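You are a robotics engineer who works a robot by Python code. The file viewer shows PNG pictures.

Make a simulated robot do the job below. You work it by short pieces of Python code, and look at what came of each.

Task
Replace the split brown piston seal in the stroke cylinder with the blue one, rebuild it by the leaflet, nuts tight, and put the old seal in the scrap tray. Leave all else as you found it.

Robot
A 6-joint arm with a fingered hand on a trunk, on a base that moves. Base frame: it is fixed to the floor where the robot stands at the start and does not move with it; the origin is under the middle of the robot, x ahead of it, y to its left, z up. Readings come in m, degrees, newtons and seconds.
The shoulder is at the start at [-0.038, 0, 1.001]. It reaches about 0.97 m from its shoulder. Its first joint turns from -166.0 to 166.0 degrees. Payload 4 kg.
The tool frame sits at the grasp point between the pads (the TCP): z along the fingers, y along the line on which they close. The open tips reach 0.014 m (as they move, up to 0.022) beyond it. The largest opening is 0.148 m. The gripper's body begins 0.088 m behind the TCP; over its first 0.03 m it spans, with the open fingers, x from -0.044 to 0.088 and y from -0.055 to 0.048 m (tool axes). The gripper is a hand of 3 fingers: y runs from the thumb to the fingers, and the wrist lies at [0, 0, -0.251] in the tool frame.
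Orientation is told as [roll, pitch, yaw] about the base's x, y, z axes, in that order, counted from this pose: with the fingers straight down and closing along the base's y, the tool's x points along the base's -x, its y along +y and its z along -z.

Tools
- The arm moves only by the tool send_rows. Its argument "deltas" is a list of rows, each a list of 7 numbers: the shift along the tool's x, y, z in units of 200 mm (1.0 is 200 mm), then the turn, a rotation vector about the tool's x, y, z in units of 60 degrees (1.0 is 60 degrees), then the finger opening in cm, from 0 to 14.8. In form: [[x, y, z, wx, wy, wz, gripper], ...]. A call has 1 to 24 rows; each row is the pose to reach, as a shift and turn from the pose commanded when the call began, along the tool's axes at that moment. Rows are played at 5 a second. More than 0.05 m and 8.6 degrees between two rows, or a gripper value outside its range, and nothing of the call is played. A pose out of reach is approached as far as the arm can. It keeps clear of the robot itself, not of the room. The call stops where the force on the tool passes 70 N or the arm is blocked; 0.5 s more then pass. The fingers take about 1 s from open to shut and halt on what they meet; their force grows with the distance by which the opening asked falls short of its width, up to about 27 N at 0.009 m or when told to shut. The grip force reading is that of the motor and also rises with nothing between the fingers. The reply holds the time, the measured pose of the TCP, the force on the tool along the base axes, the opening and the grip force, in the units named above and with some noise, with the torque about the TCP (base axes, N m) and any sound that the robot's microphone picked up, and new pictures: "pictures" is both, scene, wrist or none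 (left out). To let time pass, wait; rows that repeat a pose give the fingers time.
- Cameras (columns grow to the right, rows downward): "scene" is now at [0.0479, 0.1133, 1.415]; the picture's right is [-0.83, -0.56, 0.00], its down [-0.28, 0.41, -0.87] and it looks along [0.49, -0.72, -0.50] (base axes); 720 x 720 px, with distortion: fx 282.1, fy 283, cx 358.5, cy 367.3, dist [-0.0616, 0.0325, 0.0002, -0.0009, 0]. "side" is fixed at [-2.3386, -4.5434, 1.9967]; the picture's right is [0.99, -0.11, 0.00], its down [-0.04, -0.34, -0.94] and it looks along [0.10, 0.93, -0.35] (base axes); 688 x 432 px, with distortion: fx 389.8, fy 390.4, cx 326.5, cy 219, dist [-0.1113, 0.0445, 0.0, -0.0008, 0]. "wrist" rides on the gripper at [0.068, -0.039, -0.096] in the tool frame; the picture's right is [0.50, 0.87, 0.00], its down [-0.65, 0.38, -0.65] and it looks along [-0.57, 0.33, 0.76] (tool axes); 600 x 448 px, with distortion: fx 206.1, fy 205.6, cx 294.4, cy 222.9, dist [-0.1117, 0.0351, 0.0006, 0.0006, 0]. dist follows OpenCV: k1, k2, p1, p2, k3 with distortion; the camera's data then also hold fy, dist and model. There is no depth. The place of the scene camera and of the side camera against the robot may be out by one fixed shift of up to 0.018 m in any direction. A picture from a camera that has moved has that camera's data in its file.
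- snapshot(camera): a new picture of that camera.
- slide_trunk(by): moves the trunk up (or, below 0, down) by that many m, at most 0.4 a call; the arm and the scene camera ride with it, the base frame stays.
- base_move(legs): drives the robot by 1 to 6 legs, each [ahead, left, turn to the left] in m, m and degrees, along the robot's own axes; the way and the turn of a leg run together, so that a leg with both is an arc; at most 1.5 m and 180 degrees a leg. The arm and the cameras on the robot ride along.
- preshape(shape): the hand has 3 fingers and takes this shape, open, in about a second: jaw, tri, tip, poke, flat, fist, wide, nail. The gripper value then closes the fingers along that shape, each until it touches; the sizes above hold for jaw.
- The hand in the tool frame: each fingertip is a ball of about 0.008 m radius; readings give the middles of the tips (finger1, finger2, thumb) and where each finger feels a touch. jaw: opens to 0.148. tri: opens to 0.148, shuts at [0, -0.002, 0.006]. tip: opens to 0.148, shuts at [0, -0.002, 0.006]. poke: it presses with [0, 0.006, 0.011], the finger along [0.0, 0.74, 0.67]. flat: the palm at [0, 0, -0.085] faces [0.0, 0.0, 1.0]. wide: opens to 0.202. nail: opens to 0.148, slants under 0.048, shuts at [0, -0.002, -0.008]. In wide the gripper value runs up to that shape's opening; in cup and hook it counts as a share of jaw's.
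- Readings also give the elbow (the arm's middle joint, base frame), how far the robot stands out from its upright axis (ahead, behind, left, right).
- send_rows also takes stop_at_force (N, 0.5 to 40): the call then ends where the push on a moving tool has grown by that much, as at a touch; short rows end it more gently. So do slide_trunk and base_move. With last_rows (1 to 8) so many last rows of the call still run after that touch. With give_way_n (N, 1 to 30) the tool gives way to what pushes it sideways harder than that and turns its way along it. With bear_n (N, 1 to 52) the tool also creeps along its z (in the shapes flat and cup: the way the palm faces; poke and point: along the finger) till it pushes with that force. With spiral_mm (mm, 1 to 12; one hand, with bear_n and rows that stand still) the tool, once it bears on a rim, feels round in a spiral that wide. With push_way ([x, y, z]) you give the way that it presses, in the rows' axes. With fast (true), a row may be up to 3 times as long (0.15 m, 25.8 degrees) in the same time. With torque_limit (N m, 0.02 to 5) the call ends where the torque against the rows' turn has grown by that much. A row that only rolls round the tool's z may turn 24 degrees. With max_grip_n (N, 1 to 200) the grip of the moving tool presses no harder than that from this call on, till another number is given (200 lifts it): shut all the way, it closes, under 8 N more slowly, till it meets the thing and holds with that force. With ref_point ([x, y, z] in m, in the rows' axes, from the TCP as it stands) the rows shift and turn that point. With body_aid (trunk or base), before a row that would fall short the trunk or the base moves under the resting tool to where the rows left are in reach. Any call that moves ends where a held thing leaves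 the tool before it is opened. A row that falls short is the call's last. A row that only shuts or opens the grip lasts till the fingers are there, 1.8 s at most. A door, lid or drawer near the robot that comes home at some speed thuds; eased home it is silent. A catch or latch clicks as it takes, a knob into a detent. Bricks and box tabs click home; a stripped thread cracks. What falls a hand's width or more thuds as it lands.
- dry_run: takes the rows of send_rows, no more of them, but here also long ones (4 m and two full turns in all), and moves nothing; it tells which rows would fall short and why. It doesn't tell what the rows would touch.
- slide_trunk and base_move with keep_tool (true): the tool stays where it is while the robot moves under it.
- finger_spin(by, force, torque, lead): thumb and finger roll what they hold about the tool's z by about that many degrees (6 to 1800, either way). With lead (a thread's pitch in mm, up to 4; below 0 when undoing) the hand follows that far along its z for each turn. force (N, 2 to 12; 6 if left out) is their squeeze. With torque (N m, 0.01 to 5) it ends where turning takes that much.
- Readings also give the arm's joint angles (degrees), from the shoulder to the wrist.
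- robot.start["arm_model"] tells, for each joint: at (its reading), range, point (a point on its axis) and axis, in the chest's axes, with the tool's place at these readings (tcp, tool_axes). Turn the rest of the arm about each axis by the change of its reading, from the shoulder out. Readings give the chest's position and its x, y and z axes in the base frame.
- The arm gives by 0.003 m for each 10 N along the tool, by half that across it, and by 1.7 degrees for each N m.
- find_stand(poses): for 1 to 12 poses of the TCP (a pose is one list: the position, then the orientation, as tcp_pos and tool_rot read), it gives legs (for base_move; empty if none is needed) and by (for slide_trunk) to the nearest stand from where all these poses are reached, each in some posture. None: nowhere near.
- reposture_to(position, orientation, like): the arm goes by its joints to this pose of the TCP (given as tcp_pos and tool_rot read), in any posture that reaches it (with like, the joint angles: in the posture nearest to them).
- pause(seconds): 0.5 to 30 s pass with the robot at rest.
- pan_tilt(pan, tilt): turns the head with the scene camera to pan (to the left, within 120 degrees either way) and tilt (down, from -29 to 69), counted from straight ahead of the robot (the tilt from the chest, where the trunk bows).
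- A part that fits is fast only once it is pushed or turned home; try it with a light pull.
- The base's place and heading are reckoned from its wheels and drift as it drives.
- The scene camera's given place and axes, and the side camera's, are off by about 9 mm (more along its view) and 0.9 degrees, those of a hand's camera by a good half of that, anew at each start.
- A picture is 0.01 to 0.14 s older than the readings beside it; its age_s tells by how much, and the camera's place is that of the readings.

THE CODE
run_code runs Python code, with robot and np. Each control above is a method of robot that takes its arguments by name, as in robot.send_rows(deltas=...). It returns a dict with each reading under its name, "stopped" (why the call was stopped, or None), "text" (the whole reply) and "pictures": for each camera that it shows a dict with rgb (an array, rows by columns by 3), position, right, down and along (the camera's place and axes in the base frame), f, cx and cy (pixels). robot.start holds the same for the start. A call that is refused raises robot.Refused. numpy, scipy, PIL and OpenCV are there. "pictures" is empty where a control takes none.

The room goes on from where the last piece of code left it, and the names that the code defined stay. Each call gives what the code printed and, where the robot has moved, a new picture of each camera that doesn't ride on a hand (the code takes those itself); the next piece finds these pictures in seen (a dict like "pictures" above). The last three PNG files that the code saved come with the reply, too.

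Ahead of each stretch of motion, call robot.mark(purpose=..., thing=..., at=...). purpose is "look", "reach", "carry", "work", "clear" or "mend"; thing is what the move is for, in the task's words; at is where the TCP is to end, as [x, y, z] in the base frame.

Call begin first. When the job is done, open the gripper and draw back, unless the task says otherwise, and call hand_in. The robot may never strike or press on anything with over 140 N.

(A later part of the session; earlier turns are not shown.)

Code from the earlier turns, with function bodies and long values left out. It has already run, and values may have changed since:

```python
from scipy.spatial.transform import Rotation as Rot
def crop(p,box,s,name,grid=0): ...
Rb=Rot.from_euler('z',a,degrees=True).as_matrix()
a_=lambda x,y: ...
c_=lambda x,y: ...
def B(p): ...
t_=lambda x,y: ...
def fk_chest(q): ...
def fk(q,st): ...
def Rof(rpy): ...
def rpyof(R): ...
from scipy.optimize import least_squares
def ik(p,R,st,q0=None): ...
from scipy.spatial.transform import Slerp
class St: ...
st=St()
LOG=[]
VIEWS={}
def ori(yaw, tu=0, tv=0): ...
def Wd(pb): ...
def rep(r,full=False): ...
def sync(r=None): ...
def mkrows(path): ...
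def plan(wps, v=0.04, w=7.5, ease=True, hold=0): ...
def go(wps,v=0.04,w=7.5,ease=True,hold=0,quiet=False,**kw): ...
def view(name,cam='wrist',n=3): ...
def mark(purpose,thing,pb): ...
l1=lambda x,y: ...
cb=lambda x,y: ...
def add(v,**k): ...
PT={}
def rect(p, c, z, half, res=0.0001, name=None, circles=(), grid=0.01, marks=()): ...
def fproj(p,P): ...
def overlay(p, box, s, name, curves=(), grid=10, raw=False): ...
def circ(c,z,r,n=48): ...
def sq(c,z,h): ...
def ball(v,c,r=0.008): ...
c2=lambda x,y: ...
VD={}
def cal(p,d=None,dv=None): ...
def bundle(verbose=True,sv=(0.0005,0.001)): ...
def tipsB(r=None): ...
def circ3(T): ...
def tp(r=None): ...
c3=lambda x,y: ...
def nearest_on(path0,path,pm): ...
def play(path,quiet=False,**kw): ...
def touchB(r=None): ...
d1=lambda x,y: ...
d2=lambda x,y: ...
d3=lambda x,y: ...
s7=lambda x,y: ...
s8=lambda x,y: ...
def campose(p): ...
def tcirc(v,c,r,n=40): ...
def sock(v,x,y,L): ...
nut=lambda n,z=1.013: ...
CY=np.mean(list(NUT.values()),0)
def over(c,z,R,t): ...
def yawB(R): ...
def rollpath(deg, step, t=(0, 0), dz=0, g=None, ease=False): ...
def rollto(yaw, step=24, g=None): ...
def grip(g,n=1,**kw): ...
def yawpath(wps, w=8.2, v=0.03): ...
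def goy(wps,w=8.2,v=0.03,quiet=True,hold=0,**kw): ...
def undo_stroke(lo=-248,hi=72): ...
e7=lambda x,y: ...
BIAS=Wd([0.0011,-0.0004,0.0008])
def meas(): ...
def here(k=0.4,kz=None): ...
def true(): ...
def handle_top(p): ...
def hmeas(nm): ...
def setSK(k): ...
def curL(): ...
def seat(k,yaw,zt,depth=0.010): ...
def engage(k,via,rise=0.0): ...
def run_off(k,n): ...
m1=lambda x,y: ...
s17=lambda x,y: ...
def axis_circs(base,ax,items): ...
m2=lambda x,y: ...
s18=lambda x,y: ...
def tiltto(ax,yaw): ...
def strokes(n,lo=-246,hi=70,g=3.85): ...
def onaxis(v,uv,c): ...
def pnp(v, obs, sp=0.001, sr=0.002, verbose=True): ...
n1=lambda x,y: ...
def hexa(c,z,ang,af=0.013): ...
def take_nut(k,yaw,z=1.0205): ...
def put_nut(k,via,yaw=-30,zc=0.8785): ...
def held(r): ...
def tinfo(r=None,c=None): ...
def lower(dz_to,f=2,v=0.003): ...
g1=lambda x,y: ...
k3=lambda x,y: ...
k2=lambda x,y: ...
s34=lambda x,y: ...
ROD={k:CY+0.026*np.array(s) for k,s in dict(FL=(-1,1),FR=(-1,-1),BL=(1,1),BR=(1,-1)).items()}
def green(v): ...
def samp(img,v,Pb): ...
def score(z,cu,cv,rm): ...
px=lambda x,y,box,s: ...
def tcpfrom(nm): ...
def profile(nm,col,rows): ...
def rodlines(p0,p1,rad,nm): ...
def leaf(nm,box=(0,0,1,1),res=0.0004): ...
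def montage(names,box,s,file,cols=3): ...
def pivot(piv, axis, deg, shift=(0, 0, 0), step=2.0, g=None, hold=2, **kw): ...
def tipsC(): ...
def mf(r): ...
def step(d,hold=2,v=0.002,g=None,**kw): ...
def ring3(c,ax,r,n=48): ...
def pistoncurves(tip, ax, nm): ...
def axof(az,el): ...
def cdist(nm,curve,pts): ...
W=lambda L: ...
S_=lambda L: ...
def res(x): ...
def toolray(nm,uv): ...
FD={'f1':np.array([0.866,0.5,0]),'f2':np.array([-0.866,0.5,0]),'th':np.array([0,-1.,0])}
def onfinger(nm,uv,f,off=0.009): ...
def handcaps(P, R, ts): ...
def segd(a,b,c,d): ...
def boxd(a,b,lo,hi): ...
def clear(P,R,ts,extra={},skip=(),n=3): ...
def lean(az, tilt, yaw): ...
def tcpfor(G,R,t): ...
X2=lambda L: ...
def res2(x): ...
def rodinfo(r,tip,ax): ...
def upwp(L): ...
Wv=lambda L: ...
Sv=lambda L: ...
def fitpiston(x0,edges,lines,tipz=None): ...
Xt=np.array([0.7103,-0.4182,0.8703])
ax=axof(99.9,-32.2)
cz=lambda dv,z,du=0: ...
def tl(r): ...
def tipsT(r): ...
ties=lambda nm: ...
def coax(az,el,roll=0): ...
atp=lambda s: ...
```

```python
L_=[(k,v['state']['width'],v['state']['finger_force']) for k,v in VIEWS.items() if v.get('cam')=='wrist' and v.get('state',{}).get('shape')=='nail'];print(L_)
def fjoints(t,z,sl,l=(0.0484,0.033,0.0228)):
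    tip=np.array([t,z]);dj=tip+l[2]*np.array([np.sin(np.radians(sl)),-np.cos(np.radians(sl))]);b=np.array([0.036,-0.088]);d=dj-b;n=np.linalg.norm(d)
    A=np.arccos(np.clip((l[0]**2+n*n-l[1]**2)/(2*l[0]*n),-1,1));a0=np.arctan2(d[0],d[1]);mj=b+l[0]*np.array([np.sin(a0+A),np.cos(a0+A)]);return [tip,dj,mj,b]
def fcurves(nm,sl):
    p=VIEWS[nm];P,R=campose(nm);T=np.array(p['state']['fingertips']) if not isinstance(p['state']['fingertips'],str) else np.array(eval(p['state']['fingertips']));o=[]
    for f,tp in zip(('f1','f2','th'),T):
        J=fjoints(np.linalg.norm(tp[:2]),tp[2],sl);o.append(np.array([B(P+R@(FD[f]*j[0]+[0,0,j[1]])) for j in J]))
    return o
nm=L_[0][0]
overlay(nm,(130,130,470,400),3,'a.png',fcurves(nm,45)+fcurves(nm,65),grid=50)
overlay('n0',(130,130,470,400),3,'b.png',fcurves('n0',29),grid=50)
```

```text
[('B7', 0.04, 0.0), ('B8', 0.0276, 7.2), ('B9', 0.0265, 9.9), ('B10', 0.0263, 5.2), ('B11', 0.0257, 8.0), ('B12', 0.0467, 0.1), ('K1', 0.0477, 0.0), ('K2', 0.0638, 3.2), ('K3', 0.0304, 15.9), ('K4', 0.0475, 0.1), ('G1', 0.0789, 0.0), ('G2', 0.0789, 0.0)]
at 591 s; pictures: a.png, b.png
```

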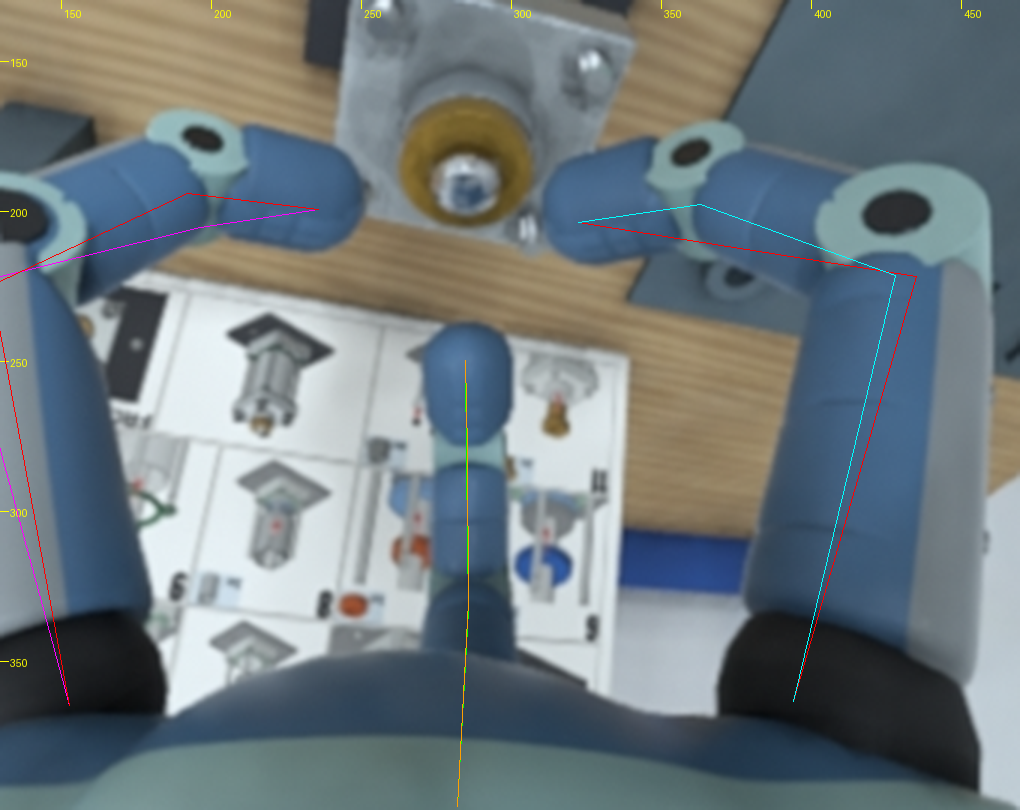

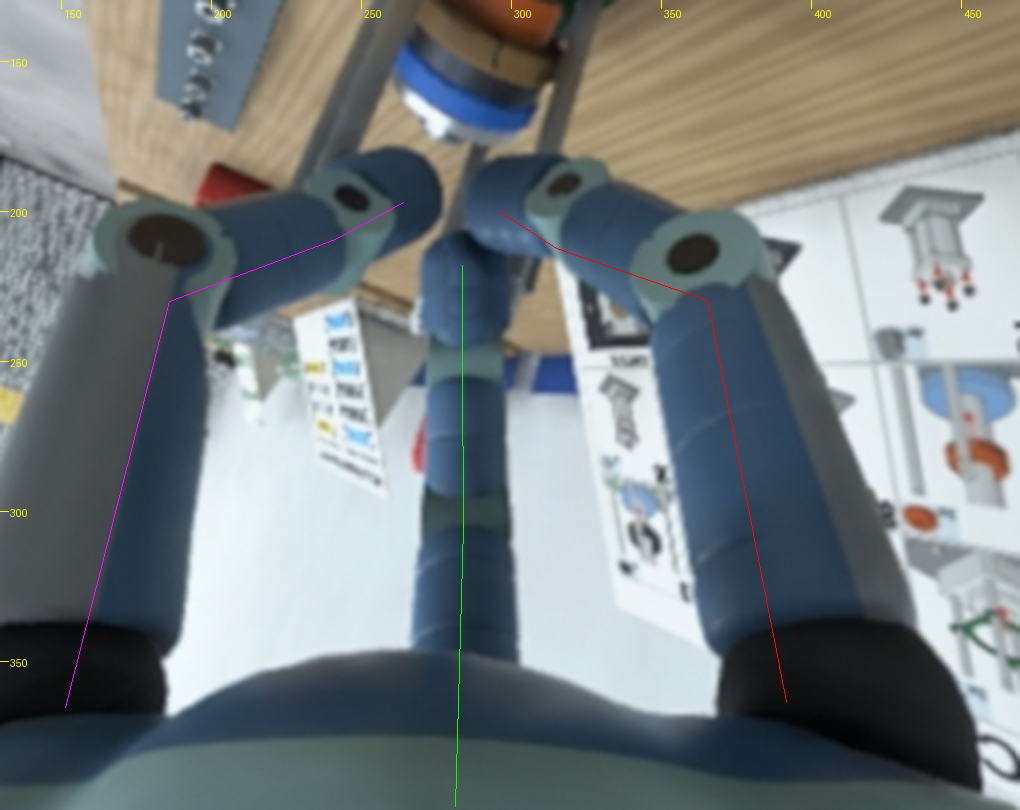

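```python
for k in ('B7','B9','K1','K2','K3','K4','G1'): print(k,VIEWS[k]['state']['width'],VIEWS[k]['state']['fingertips'])
handcaps_tip=handcaps
SHP='tip'
def handcaps(P,R,ts):
    if SHP=='tip': return handcaps_tip(P,R,ts)
    C=[c for c in handcaps_tip(P,R,ts) if c[3] in('palm','wrist','cam')]
    for f,t in zip(('f1','f2','th'),ts):
        k=np.clip((t-0.032)/0.012,0,1);J=[FD[f]*j[0]+np.array([0,0,j[1]]) for j in fjoints(t,-0.0076+0.0134*k,66-37*k)]
        for a,b,rr,n in zip(J[:-1],J[1:],(0.0085,0.0095,0.011),('dist','mid','prox')): C.append((P+R@a,P+R@b,rr,f+n))
    return C
SHP='nail'
for s in (0.926,0.929):
  for az in (92,95,98):
        R=coax(az,-32);P=tcpfor(atp(s),R,[0,0,-0.0076])
        print(s,az,P.round(4),'shut',clear(P,R,(0.029,)*3,n=3),'\n     | open',clear(P,R,(0.038,)*3,n=3))
R=coax(95,-32);P=tcpfor(atp(0.928),R,[0,0,-0.0076])
def dry(wps,v=0.15,w=25):
    # long rows for dry_run
    P=[Rb.T@st.p];Rs=[st.R];rows=[]
    for p,R in wps:
        n=max(1,int(np.ceil(max(np.linalg.norm(p-P[-1])/v,np.degrees(Rot.from_matrix(Rs[-1].T@R).magnitude())/w))));sl=Slerp([0,1],Rot.from_matrix([Rs[-1],R]))
        rows+=[(Rb@(P[-1]+(p-P[-1])*i/n),sl(i/n).as_matrix(),st.g) for i in range(1,n+1)];P.append(np.array(p));Rs.append(R)
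    r=robot.dry_run(deltas=mkrows(rows[:24]));print(len(rows),r['text']);return r
dry([(np.array([0.72,-0.48,1.09]),lean(90,5,-125)),(P+[0,0,0.135],R),(P,R),(P+[0,0,0.135],R),(np.array([0.8321,-0.3241,1.0]),ori(-175))]);
print(st.r['joint angles'])
```

```text
B7 0.04 [[0.0215, 0.0127, -0.0099], [-0.0214, 0.0115, -0.0101], [-0.0003, -0.0295, -0.0084]]
B9 0.0265 [[0.0184, 0.0099, -0.0079], [-0.0176, 0.0094, -0.0081], [0.0, -0.0233, -0.0078]]
K1 0.0477 [[0.0267, 0.0161, -0.0074], [-0.0275, 0.0153, -0.0073], [-0.0002, -0.0306, -0.0081]]
K2 0.0638 [[0.0405, 0.0224, 0.0031], [-0.0392, 0.0209, 0.0011], [0.0, -0.0353, -0.0048]]
K3 0.0304 [[0.0188, 0.0096, -0.0103], [-0.018, 0.0112, -0.0099], [-0.0003, -0.023, -0.009]]
K4 0.0475 [[0.0275, 0.0151, -0.0089], [-0.0255, 0.015, -0.0074], [-0.0001, -0.0305, -0.008]]
G1 0.0789 [[0.0403, 0.0233, 0.0054], [-0.041, 0.0228, 0.0056], [0.0001, -0.048, 0.0058]]
0.926 92 [ 0.7254 -0.4993  0.9222] shut [(0.002, 'f2mid', 'FR'), (0.0041, 'f2mid', 'block'), (0.0057, 'thprox', 'BR')] 
     | open [(0.0011, 'f2dist', 'block'), (0.0014, 'f1dist', 'block'), (0.0051, 'f2mid', 'FR')]
0.926 95 [ 0.725  -0.4993  0.9222] shut [(-0.0002, 'f2mid', 'FR'), (0.0038, 'f2mid', 'block'), (0.0039, 'thprox', 'BR')] 
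     | open [(0.0011, 'f2dist', 'block'), (0.0015, 'f1dist', 'block'), (0.003, 'f2mid', 'FR')]
0.926 98 [ 0.7247 -0.4993  0.9222] shut [(-0.0023, 'f2mid', 'FR'), (0.0019, 'thprox', 'BR'), (0.0036, 'f2mid', 'block')] 
     | open [(0.001, 'f2mid', 'FR'), (0.0011, 'f2dist', 'block'), (0.0015, 'f1dist', 'block')]
0.929 92 [ 0.7249 -0.4968  0.9206] shut [(0.0027, 'f2mid', 'block'), (0.0032, 'f2mid', 'FR'), (0.0054, 'f1dist', 'block')] 
     | open [(-0.0005, 'f2dist', 'block'), (-0.0002, 'f1dist', 'block'), (0.0061, 'f2mid', 'FR')]
0.929 95 [ 0.7246 -0.4968  0.9206] shut [(0.0009, 'f2mid', 'FR'), (0.0023, 'f2mid', 'block'), (0.0041, 'thprox', 'BR')] 
     | open [(-0.0005, 'f2dist', 'block'), (-0.0002, 'f1dist', 'block'), (0.0039, 'f2mid', 'FR')]
0.929 98 [ 0.7242 -0.4968  0.9206] shut [(-0.0014, 'f2mid', 'FR'), (0.002, 'thprox', 'BR'), (0.0021, 'f2mid', 'block')] 
     | open [(-0.0005, 'f2dist', 'block'), (-0.0002, 'f1dist', 'block'), (0.0017, 'f2mid', 'FR')]
11 every row is in reach
fingertips at the last pose, as now bent (base frame): [[0.766, -0.476, 0.994], [0.751, -0.475, 0.994], [0.761, -0.459, 0.994]]
[-22.9, 21.9, 0.0, 103.4, -41.1, 65.7, 41.2]
at 591 s; pictures: scene, side
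```

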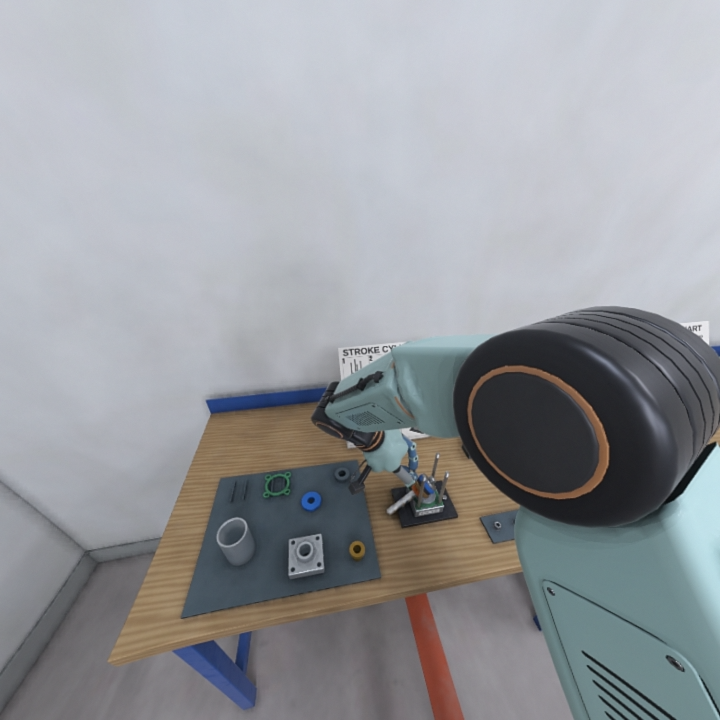

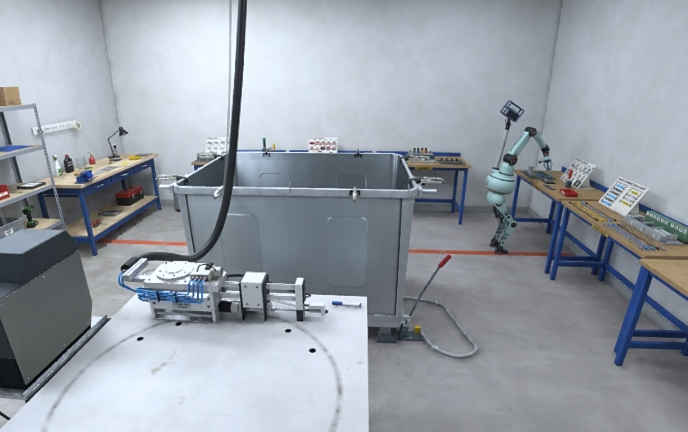

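```python
AM=robot.start['arm_model']
def FK(q,r=None,allj=False):
    r=r or st.r
    T=np.eye(4);pts=[]
    for a0,p,axs,qi in zip(AM['at'],AM['point'],AM['axis'],q):
        p=np.array(p);axs=np.array(axs);pts.append((T@np.r_[p,1])[:3])
        if np.linalg.norm(axs)<.5: continue
        Rj=Rot.from_rotvec(axs/np.linalg.norm(axs)*np.radians(qi-a0)).as_matrix();M=np.eye(4);M[:3,:3]=Rj;M[:3,3]=p-Rj@p;T=T@M
    C=np.array(r['chest axes']).T;c=np.array(r['chest position'])
    P=c+C@(T@np.r_[AM['tcp'],1])[:3];R=C@T[:3,:3]@np.array(AM['tool_axes']).T
    U,_,Vt=np.linalg.svd(R);R=U@Vt
    return (P,R,[B(c+C@x) for x in pts]) if allj else (P,R)
q=np.array(st.r['joint angles']);P,R=FK(q);print(B(P),rpyof(Rb.T@R),st.r['chest position'],st.r['chest axes'])
IDX=[0,1,3,4,5,6]
def IK(Pb,R,q0):
    def f(x):
        q=np.array(q0,float);q[IDX]=x;P,Rr=FK(q);return np.r_[(P-Wd(Pb))*1000,np.degrees(Rot.from_matrix(Rr@R.T).as_rotvec())*3,(x-np.array(q0)[IDX])*1e-3]
    s=least_squares(f,np.array(q0,float)[IDX]);q=np.array(q0,float);q[IDX]=s.x;return q,np.abs(s.fun[:6]).max()
def jpath(wps,q0=None,P0=None,R0_=None,show=3,w=8,v=0.04):
    q=np.array(st.r['joint angles'] if q0 is None else q0,float);P=B(st.p) if P0 is None else np.array(P0);Rr=st.R if R0_ is None else R0_;lim=np.array(AM['range'])
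    for p,R in wps:
        p=np.array(p);n=max(1,int(np.ceil(max(np.linalg.norm(p-P)/v,np.degrees(Rot.from_matrix(Rr.T@R).magnitude())/w))));sl=Slerp([0,1],Rot.from_matrix([Rr,R]));mx=0;bad=0;me=0
        for i in range(1,n+1):
            q1,e=IK(P+(p-P)*i/n,sl(i/n).as_matrix(),q);mx=max(mx,np.abs(q1-q).max());q=q1;me=max(me,e);bad=max(bad,(lim[:,0]-q).max(),(q-lim[:,1]).max())
        J=FK(q,allj=True)[2];print(p.round(3),'n',n,'q',q.round(0),'step %.0f over %.0f err %.1f'%(mx,bad,me),'elbow',J[3].round(2),'wrist',J[5].round(2));P=p;Rr=R
    return q
def side(az,roll,el=0):
    # horizontal hand; roll 0: camera (tool x) up, 180: camera down; passes thumb-down at 90
    z=axof(az,el);up=np.array([0,0,1.]);up=up-z*(up@z);up/=np.linalg.norm(up);x=up;y=np.cross(z,x)
    return Rb@np.array([x,y,z]).T@Rot.from_euler('z',-roll,degrees=True).as_matrix()
R=coax(92,-32);P=tcpfor(atp(0.928),R,[0,0,-0.0076]);RS=np.array([0.8321,-0.3241])
print(rpyof(Rb.T@side(0,0,-89)),rpyof(Rb.T@side(0,90,-89)))
jpath([([0.72,-0.48,1.09],lean(90,5,-125)),(P+[0,0,0.135],R),(P,R),(P+[0,0,0.135],R),([*RS,1.0],ori(-165)),([*RS,0.96],ori(-165)),([*RS,1.04],ori(-165)),([0.77,-0.35,1.0],side(22,0,-45)),([0.77,-0.35,0.937],side(22,0)),([*RS,0.937],side(22,0)),([*RS,1.02],side(22,0)),([0.78,-0.42,1.08],side(33,90)),([*CY,1.09],side(45,180)),([*CY,0.96],side(45,180)),([*CY,1.07],side(45,180)),([0.7697,-0.2396,0.95],ori(0))]);
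```

```text
[ 0.7215 -0.4642  1.0065] [  0.2879 -35.3664 -84.9994] [0.1199, -0.5336, 1.1161] [[0.9712, -0.1898, -0.1442], [0.1918, 0.9814, 0.0], [0.1415, -0.0277, 0.9895]]
[  0.   1. 180.] [  1.   0. -90.]
[ 0.72 -0.48  1.09] n 7 q [-6.  9.  0. 99. -7. 65. 44.] step 5 over 0 err 0.0 elbow [ 0.39 -0.49  1.46] wrist [ 0.72 -0.46  1.34]
[ 0.725 -0.498  1.056] n 11 q [23. 28.  0. 97. 53. 87. 41.] step 7 over 0 err 0.0 elbow [ 0.48 -0.59  1.39] wrist [ 0.73 -0.71  1.19]
[ 0.725 -0.498  0.921] n 4 q [23. 42.  0. 98. 55. 77. 29.] step 4 over 0 err 0.0 elbow [ 0.54 -0.61  1.32] wrist [ 0.73 -0.71  1.05]
[ 0.725 -0.498  1.056] n 4 q [23. 28.  0. 97. 53. 87. 41.] step 4 over 0 err 0.0 elbow [ 0.48 -0.59  1.39] wrist [ 0.73 -0.71  1.19]
[ 0.832 -0.324  1.   ] n 8 q [-18.  35.   0.  72.  -3.  65.  94.] step 9 over 0 err 0.0 elbow [ 0.52 -0.43  1.36] wrist [ 0.83 -0.32  1.25]
[ 0.832 -0.324  0.96 ] n 2 q [-18.  37.   0.  74.  -3.  61.  94.] step 2 over 0 err 0.0 elbow [ 0.53 -0.43  1.35] wrist [ 0.83 -0.32  1.21]
[ 0.832 -0.324  1.04 ] n 3 q [-18.  33.   0.  68.  -3.  71.  94.] step 4 over 0 err 0.0 elbow [ 0.51 -0.43  1.37] wrist [ 0.83 -0.32  1.29]
[ 0.77 -0.35  1.  ] n 6 q [-14.  11.   0. 130. 162.  14. -80.] step 105 over 0 err 0.0 elbow [ 0.4  -0.48  1.45] wrist [ 0.61 -0.42  1.18]
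[ 0.77  -0.35   0.937] n 6 q [-11.  49.   0. 135. 168. 102. -94.] step 16 over 6 err 0.0 elbow [ 0.58 -0.45  1.28] wrist [ 0.54 -0.44  0.94]
[ 0.832 -0.324  0.937] n 2 q [-13.  49.   0. 124. 171.  91. -92.] step 6 over 7 err 0.0 elbow [ 0.57 -0.44  1.28] wrist [ 0.6  -0.42  0.94]
[ 0.832 -0.324  1.02 ] n 3 q [-14.  35.   0. 130. 171.  83. -91.] step 5 over 7 err 0.0 elbow [ 0.52 -0.45  1.36] wrist [ 0.6  -0.42  1.02]
[ 0.78 -0.42  1.08] n 12 q [   9.   23.    0.  138.  137.   83. -172.] step 7 over 5 err 0.0 elbow [ 0.47 -0.53  1.41] wrist [ 0.57 -0.56  1.08]
[ 0.722 -0.514  1.09 ] n 12 q [  32.   24.    0.  134.  104.   91. -254.] step 7 over 82 err 0.0 elbow [ 0.45 -0.6   1.41] wrist [ 0.54 -0.69  1.09]
[ 0.722 -0.514  0.96 ] n 4 q [  30.   46.    0.  128.  104.   94. -270.] step 6 over 98 err 0.0 elbow [ 0.53 -0.65  1.31] wrist [ 0.54 -0.69  0.96]
[ 0.722 -0.514  1.07 ] n 3 q [  32.   27.    0.  133.  104.   91. -257.] step 6 over 94 err 0.0 elbow [ 0.46 -0.61  1.4 ] wrist [ 0.54 -0.69  1.07]
[ 0.77 -0.24  0.95] n 13 q [-28.  35.   0.  82.  -5.  56. -60.] step 65 over 82 err 0.0 elbow [ 0.5  -0.39  1.36] wrist [ 0.77 -0.24  1.2 ]
at 591 s; pictures: none, as the robot has not moved
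```

```python
def handcaps(P,R,ts):
    if SHP=='tip': return handcaps_tip(P,R,ts)
    C=[c for c in handcaps_tip(P,R,ts) if c[3] in('palm','wrist','cam')]
    for f,t in zip(('f1','f2','th'),ts):
        k=np.clip((t-0.032)/0.016,0,1);J=[FD[f]*j[0]+np.array([0,0,j[1]]) for j in fjoints(t,-0.0076+0.0134*k,66-37*k)]
        for a,b,rr,n in zip(J[:-1],J[1:],(0.0085,0.0095,0.011),('dist','mid','prox')): C.append((P+R@a,P+R@b,rr,f+n))
    return C
PARTS={'stub':(0.891,0.901,0.008),'flange':(0.901,0.9085,0.021),'blue':(0.9085,0.919,0.0245),'dark':(0.919,0.925,0.0235),'brown':(0.925,0.935,0.0245),'bumper':(0.935,0.948,0.0156),'rod':(0.9085,1.031,0.008)}
def pclear(P,R,ts,tip,ax_,n=3,parts=None):
    o={}
    for a,b,rr,nm in handcaps(np.array(P),Rb.T@R,ts):
        X=a+np.linspace(0,1,12)[:,None]*(b-a);s=1.031+(X-tip)@ax_;rad=np.linalg.norm((X-tip)-((X-tip)@ax_)[:,None]*ax_,axis=1)
        for k,(s0,s1,r) in (parts or PARTS).items():
            ds=np.maximum(s0-s,s-s1);dr=rad-r;d=(np.hypot(np.maximum(ds,0),np.maximum(dr,0))+np.minimum(np.maximum(ds,dr),0)).min()-rr
            if d<o.get(nm[:2],(9,))[0]: o[nm[:2]]=(round(float(d),4),nm,k)
    return sorted(o.values())[:n]
Rx=coax(92,-32);zx=axof(92,-32);Px=tcpfor(atp(0.928),Rx,[0,0,-0.0076])
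for dz,bk,g in [(0.135,.004,7),(0.1,.004,7),(0.06,.004,7),(0.04,.004,7),(0.03,.004,7),(0.02,.004,7),(0.012,.004,7),(0.006,.004,6.8),(0.003,.003,6.3),(0.001,.002,5.8),(0,0,5.2),(0,0,4.3)]:
    P=Px+[0,0,dz]-zx*bk;t=g/200+0.008;print(dz,g,clear(P,Rx,(t,)*3,n=3),'|',pclear(P,Rx,(t,)*3,Xt,ax))
```

```text
0.135 7 [(0.0259, 'f2mid', 'FR'), (0.0267, 'f2dist', 'FL'), (0.0275, 'f1dist', 'BL')] | [(0.0792, 'f1dist', 'flange'), (0.0805, 'f2dist', 'flange'), (0.1324, 'thdist', 'blue')]
0.1 7 [(0.007, 'f2mid', 'FR'), (0.0125, 'f2dist', 'FL'), (0.0137, 'f1dist', 'BL')] | [(0.0469, 'f1dist', 'flange'), (0.0484, 'f2dist', 'blue'), (0.0985, 'thdist', 'blue')]
0.06 7 [(0.0069, 'f2mid', 'FR'), (0.0125, 'f2dist', 'FL'), (0.0137, 'f1dist', 'BL')] | [(0.0147, 'f1dist', 'blue'), (0.0167, 'f2dist', 'blue'), (0.0611, 'thdist', 'blue')]
0.04 7 [(0.0069, 'f2mid', 'FR'), (0.0119, 'thdist', 'BL'), (0.0125, 'f2dist', 'FL')] | [(0.0042, 'f1dist', 'blue'), (0.0078, 'f2dist', 'blue'), (0.0438, 'thdist', 'blue')]
0.03 7 [(0.0069, 'f2mid', 'FR'), (0.0098, 'thmid', 'BL'), (0.0125, 'f2dist', 'FL')] | [(0.0029, 'f1dist', 'blue'), (0.0057, 'f2dist', 'blue'), (0.0354, 'thdist', 'blue')]
0.02 7 [(0.0069, 'f2mid', 'FR'), (0.0092, 'thprox', 'BR'), (0.0093, 'thmid', 'BL')] | [(0.0037, 'f1dist', 'blue'), (0.0049, 'f2dist', 'brown'), (0.027, 'thdist', 'brown')]
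0.012 7 [(0.0064, 'thprox', 'BR'), (0.0069, 'f2mid', 'FR'), (0.0093, 'thmid', 'BL')] | [(0.0058, 'f1dist', 'brown'), (0.0058, 'f2dist', 'brown'), (0.0202, 'thdist', 'brown')]
0.006 6.8 [(0.0056, 'f2dist', 'block'), (0.006, 'thprox', 'BR'), (0.0067, 'f1dist', 'block')] | [(0.0063, 'f2dist', 'brown'), (0.0066, 'f1dist', 'brown'), (0.0141, 'thdist', 'brown')]
0.003 6.3 [(0.0042, 'f2dist', 'block'), (0.0047, 'f1dist', 'block'), (0.006, 'thprox', 'BR')] | [(0.0049, 'f2dist', 'brown'), (0.0053, 'f1dist', 'brown'), (0.0091, 'thdist', 'brown')]
0.001 5.8 [(0.0035, 'f2dist', 'block'), (0.0039, 'f1dist', 'block'), (0.0058, 'f2mid', 'FR')] | [(0.0032, 'f2dist', 'brown'), (0.0036, 'f1dist', 'brown'), (0.0049, 'thdist', 'brown')]
0 5.2 [(0.0028, 'f2dist', 'block'), (0.0041, 'f1dist', 'block'), (0.0053, 'f2mid', 'FR')] | [(0.0006, 'f2dist', 'brown'), (0.001, 'f1dist', 'brown'), (0.001, 'thdist', 'brown')]
0 4.3 [(0.0031, 'f2mid', 'FR'), (0.0031, 'f2mid', 'block'), (0.0058, 'f1dist', 'block')] | [(-0.0037, 'f2dist', 'brown'), (-0.0036, 'f1dist', 'brown'), (-0.0035, 'thdist', 'brown')]
at 591 s; pictures: none, as the robot has not moved
```

```python
bb=B(BIAS)
mark('mend','piston',Px-bb)
go([([0.720,-0.461,1.045],lean(95,27,-95),0),([0.721,-0.475,1.085],lean(92,8,-122),0)],v=0.035,w=8,quiet=True)
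r=robot.preshape(shape='nail');st.r=r;st.g=14.8
go([([0.722,-0.49,1.09],lean(-88,25,-150),7.0),(Px-bb+[0,0,0.125]-zx*0.004,Rx,7.0)],v=0.03,w=8,hold=1)
print(st.r['fingertips'],st.r['joint angles'])
p=view('n1');crop(p,(0,0,600,448),2,'a.png',50)
```

```text
t 596.4 tcpB [ 0.7262 -0.5009  1.046 ] rotB [ -58.     0.  -178.4] F_B [ 0.3  0.1 -0.5] T_B [0.01 0.   0.02] w 0.0699 ff 0.1 stop None
   | joints allow a turn about the tool's z of: [130.0, -210.0]
[[0.0367, 0.0214, 0.0041], [-0.0371, 0.0209, 0.004], [-0.0003, -0.0426, 0.005]] [23.7, 29.0, 0.0, 97.1, 52.8, 85.9, 39.5]
at 596 s; pictures: scene, side, a.png
```

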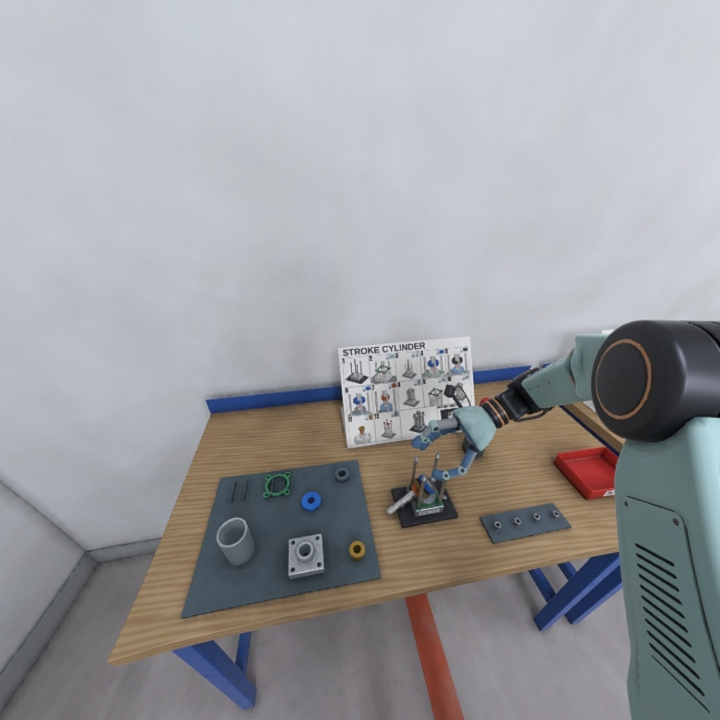

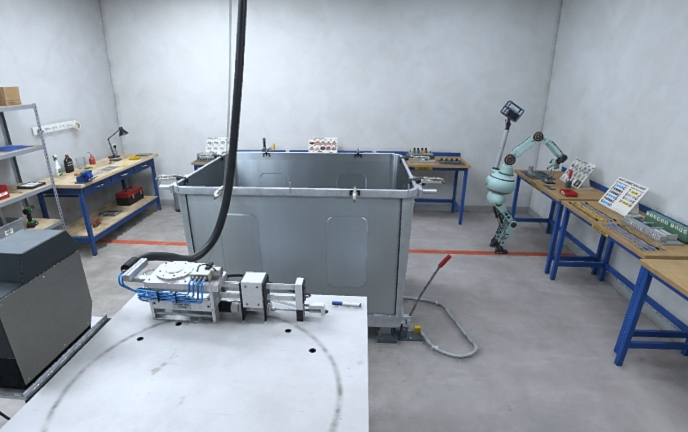

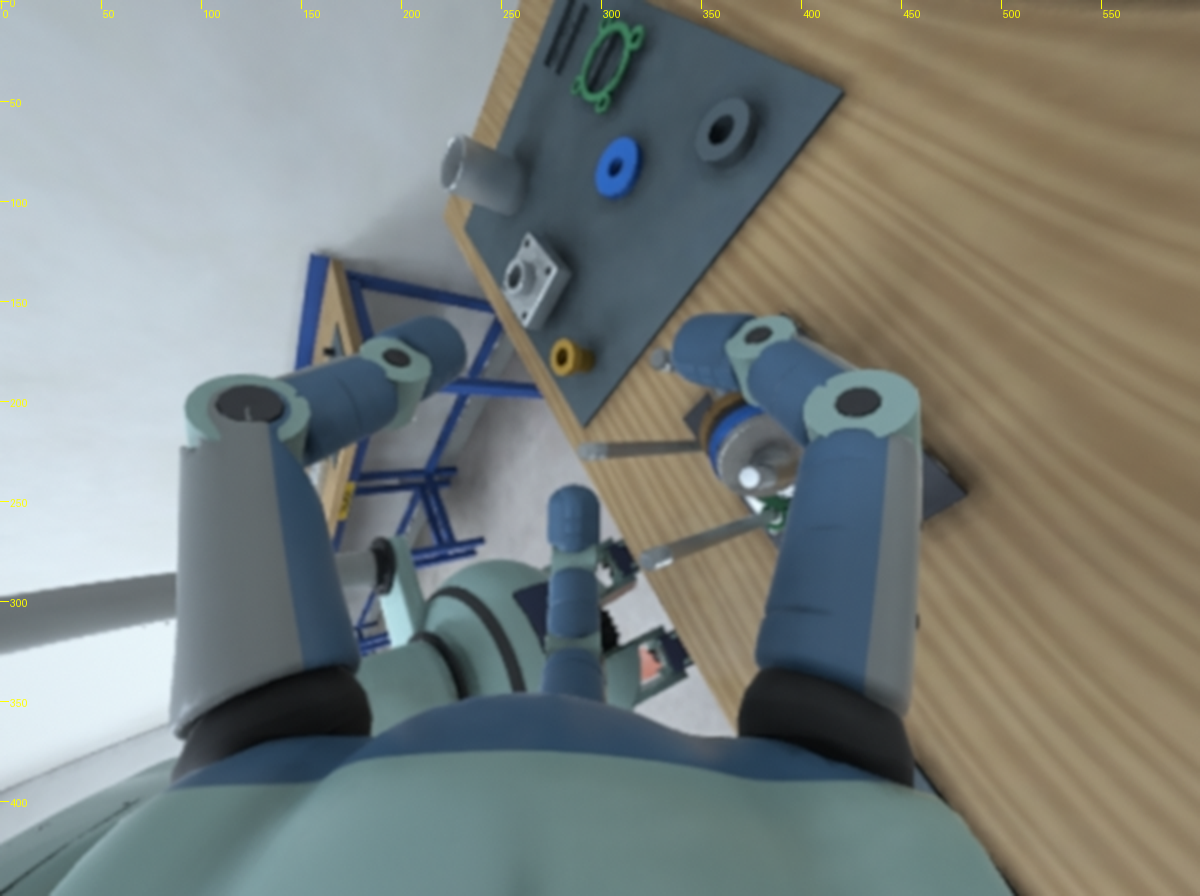

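```python
p=view('n1',n=6)
tops=[np.array([[*ROD[k],1.012]]) for k in ROD]
overlay('n1',(280,160,420,300),8,'a.png',pistoncurves(Xt,ax,'n1')[3:]+tops+[B(PT['matFR'])])
crop(p,(280,160,420,300),8,'b.png',10)
overlay('n1',(280,20,440,130),7,'c.png',[B(PT['matBR']),B(PT['ring']),B(PT['blue']),circ(RS,0.880,0.0085)])
```

```text
at 596 s; pictures: a.png, b.png, c.png
```

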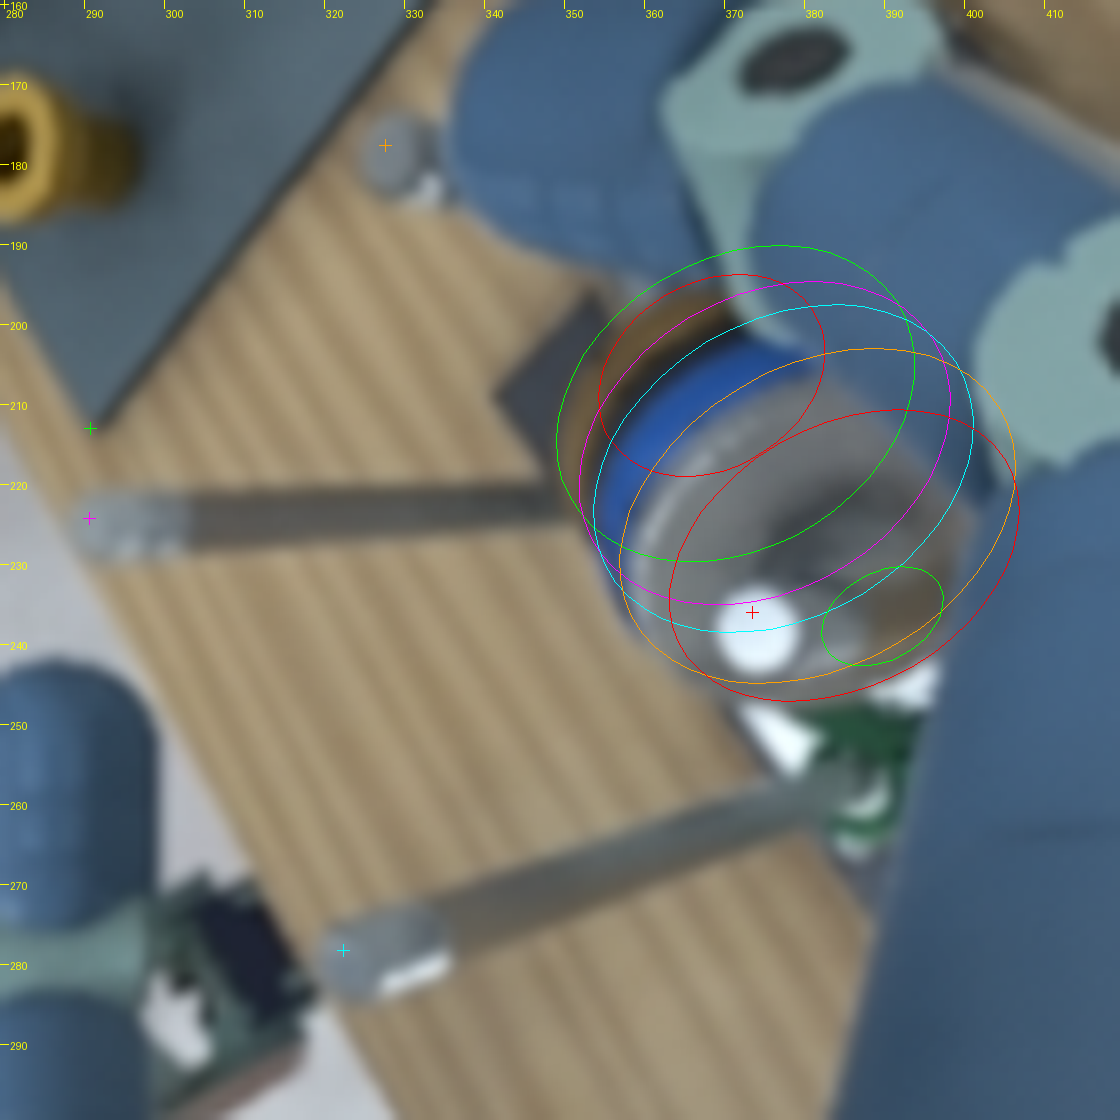

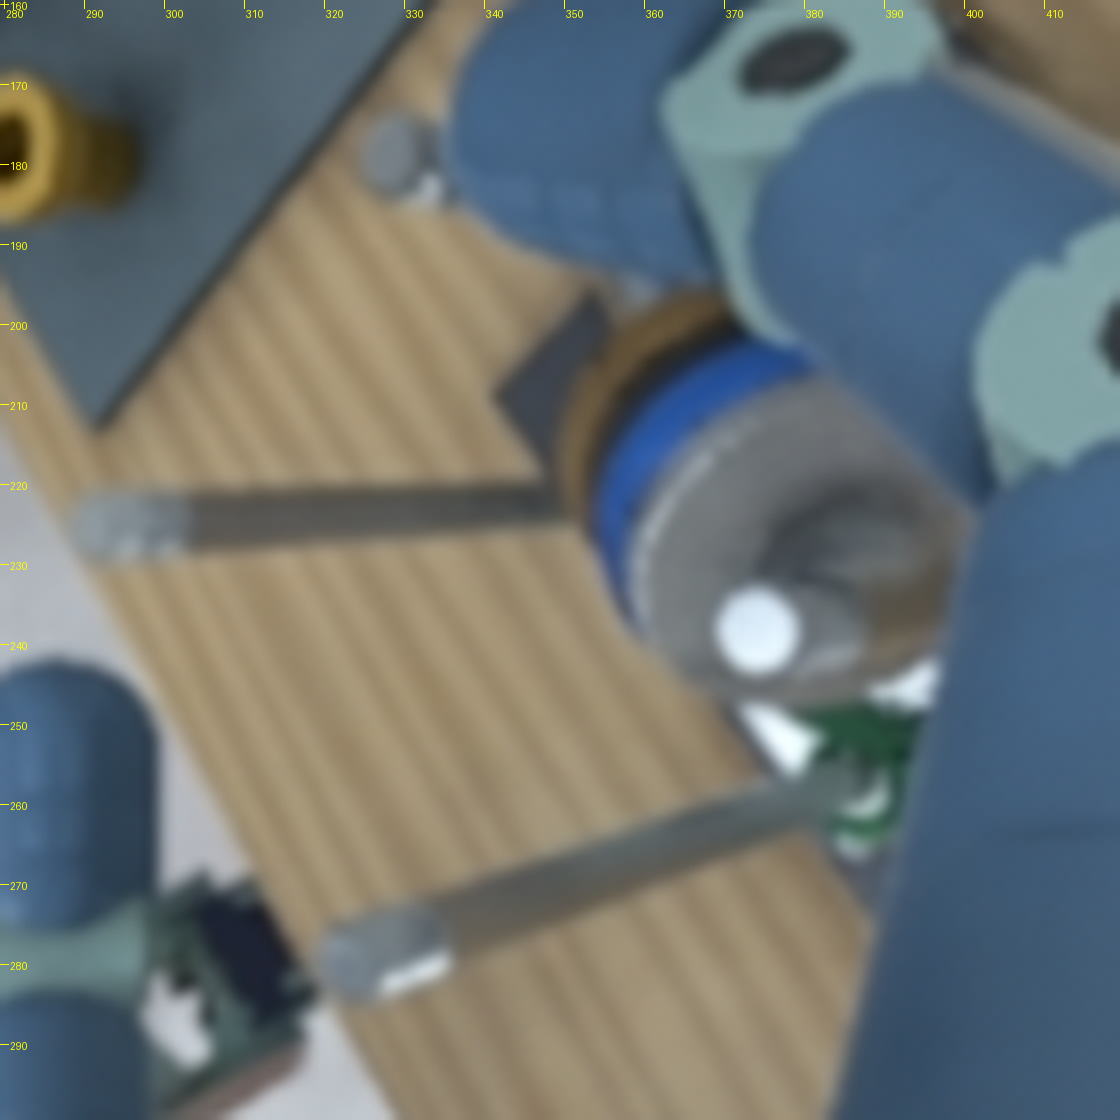

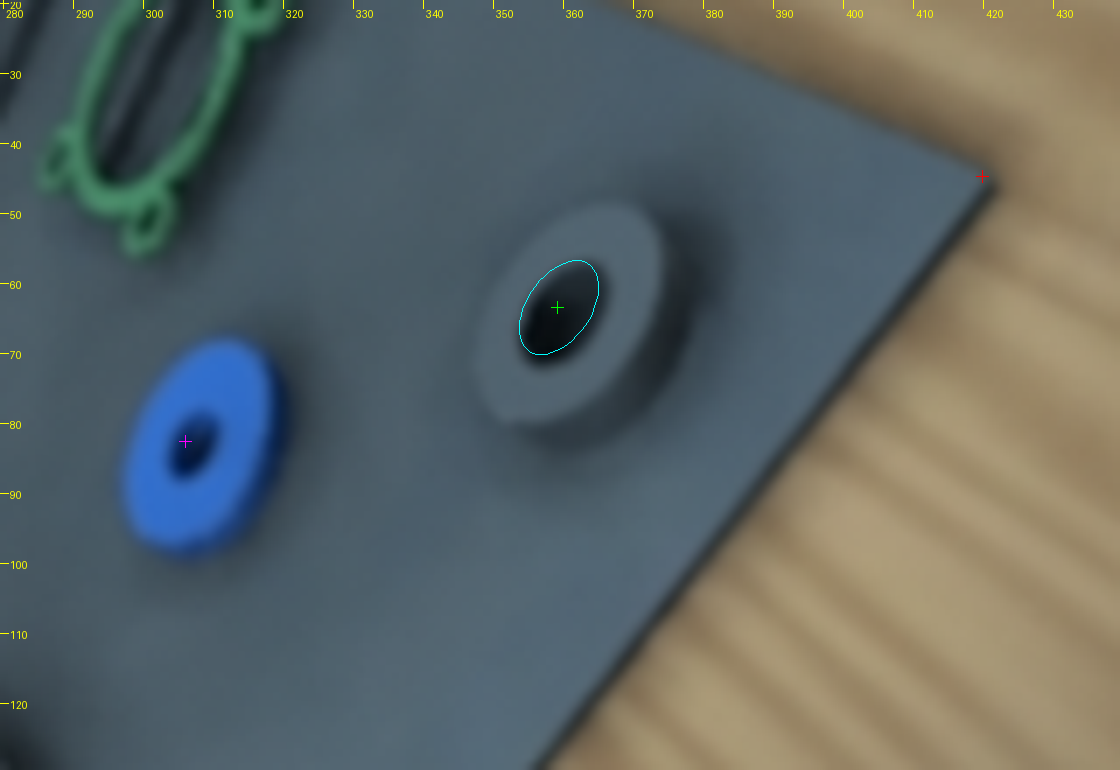

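```python
pnp('n1',[([*ROD['FL'],1.012],(291.4,224.9)),([*ROD['FR'],1.012],(323.7,279.8)),([*ROD['BL'],1.012],(328.7,179.0)),([*ROD['BR'],1.012],(374.3,238.2)),('matFR',(291.3,213.2)),('ring',(360.2,64.3)),('blue',(307.3,83.2)),('matBR',(421.3,45.7))])
tp,e=tcpfrom('n1');print(tp,e,'cmd',B(st.p));OFF=tp-B(st.p);print('offset true-cmd',OFF)
```

```text
n1 dv [-0.4 -1.  -0. ] [-0.02 -0.07 -0.19] res [[0.1, 0.5], [-0.7, -0.1], [0.0, 0.1], [0.2, -0.3], [0.1, 0.3], [0.1, -0.1], [-0.4, -0.1], [-0.1, -0.0]]
[ 0.7263 -0.5001  1.0468] [ -58.0429    0.1081 -178.2963] cmd [ 0.7241 -0.5006  1.0475]
offset true-cmd [ 0.0022  0.0005 -0.0007]
at 596 s; pictures: none, as the robot has not moved
```

```python
OFF=np.array([0.0016,0.0003,-0.0003])
mark('reach','piston',Px-OFF)
r=go([(Px-OFF+[0,0,0.09]-zx*0.006,Rx,7.0),(Px-OFF+[0,0,0.045]-zx*0.006,Rx,7.0)],v=0.016,quiet=True,stop_at_force=4);rep(r)
if not r['stopped']:
    r=go([(Px-OFF+[0,0,0.012]-zx*0.006,Rx,7.0),(Px-OFF+[0,0,0.004]-zx*0.004,Rx,6.3)],v=0.006,quiet=True,stop_at_force=3,hold=1);rep(r)
print(r['fingertips'])
rodinfo(r,Xt,ax)
p=view('n2',n=5);overlay('n2',(180,90,420,330),4.5,'a.png',pistoncurves(Xt,ax,'n2')+tops)
p=view('n2s','scene');overlay('n2s',(370,430,510,540),8,'b.png',pistoncurves(Xt,ax,'n2s'))
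```

```text
t 600.0 tcpB [ 0.7242 -0.5034  0.9691] rotB [ -57.9    0.  -178.3] F_B [0.2 0.6 0. ] T_B [ 0.01 -0.02  0.03] w 0.0699 ff 0.1 stop None
   | joints allow a turn about the tool's z of: [140.0, -200.0]
t 602.6 tcpB [ 0.7233 -0.4999  0.928 ] rotB [ -57.9    0.  -178.3] F_B [ 0.  -0.1  0. ] T_B [ 0.01  0.01 -0.04] w 0.0631 ff 0.0 stop None
   | joints allow a turn about the tool's z of: [140.0, -200.0]
[[0.0294, 0.0173, 0.0011], [-0.0294, 0.0165, 0.0007], [0.0002, -0.0357, 0.0009]]
  along 0.1040 rad 0.0312 [ 0.0286 -0.0028 -0.0122] touch None
  along 0.0973 rad 0.0318 [-0.0292 -0.01   -0.0077] touch None
  along 0.1010 rad 0.0408 [-0.001   0.0218  0.0344] touch None
at 603 s; pictures: scene, side, a.png, b.png
```

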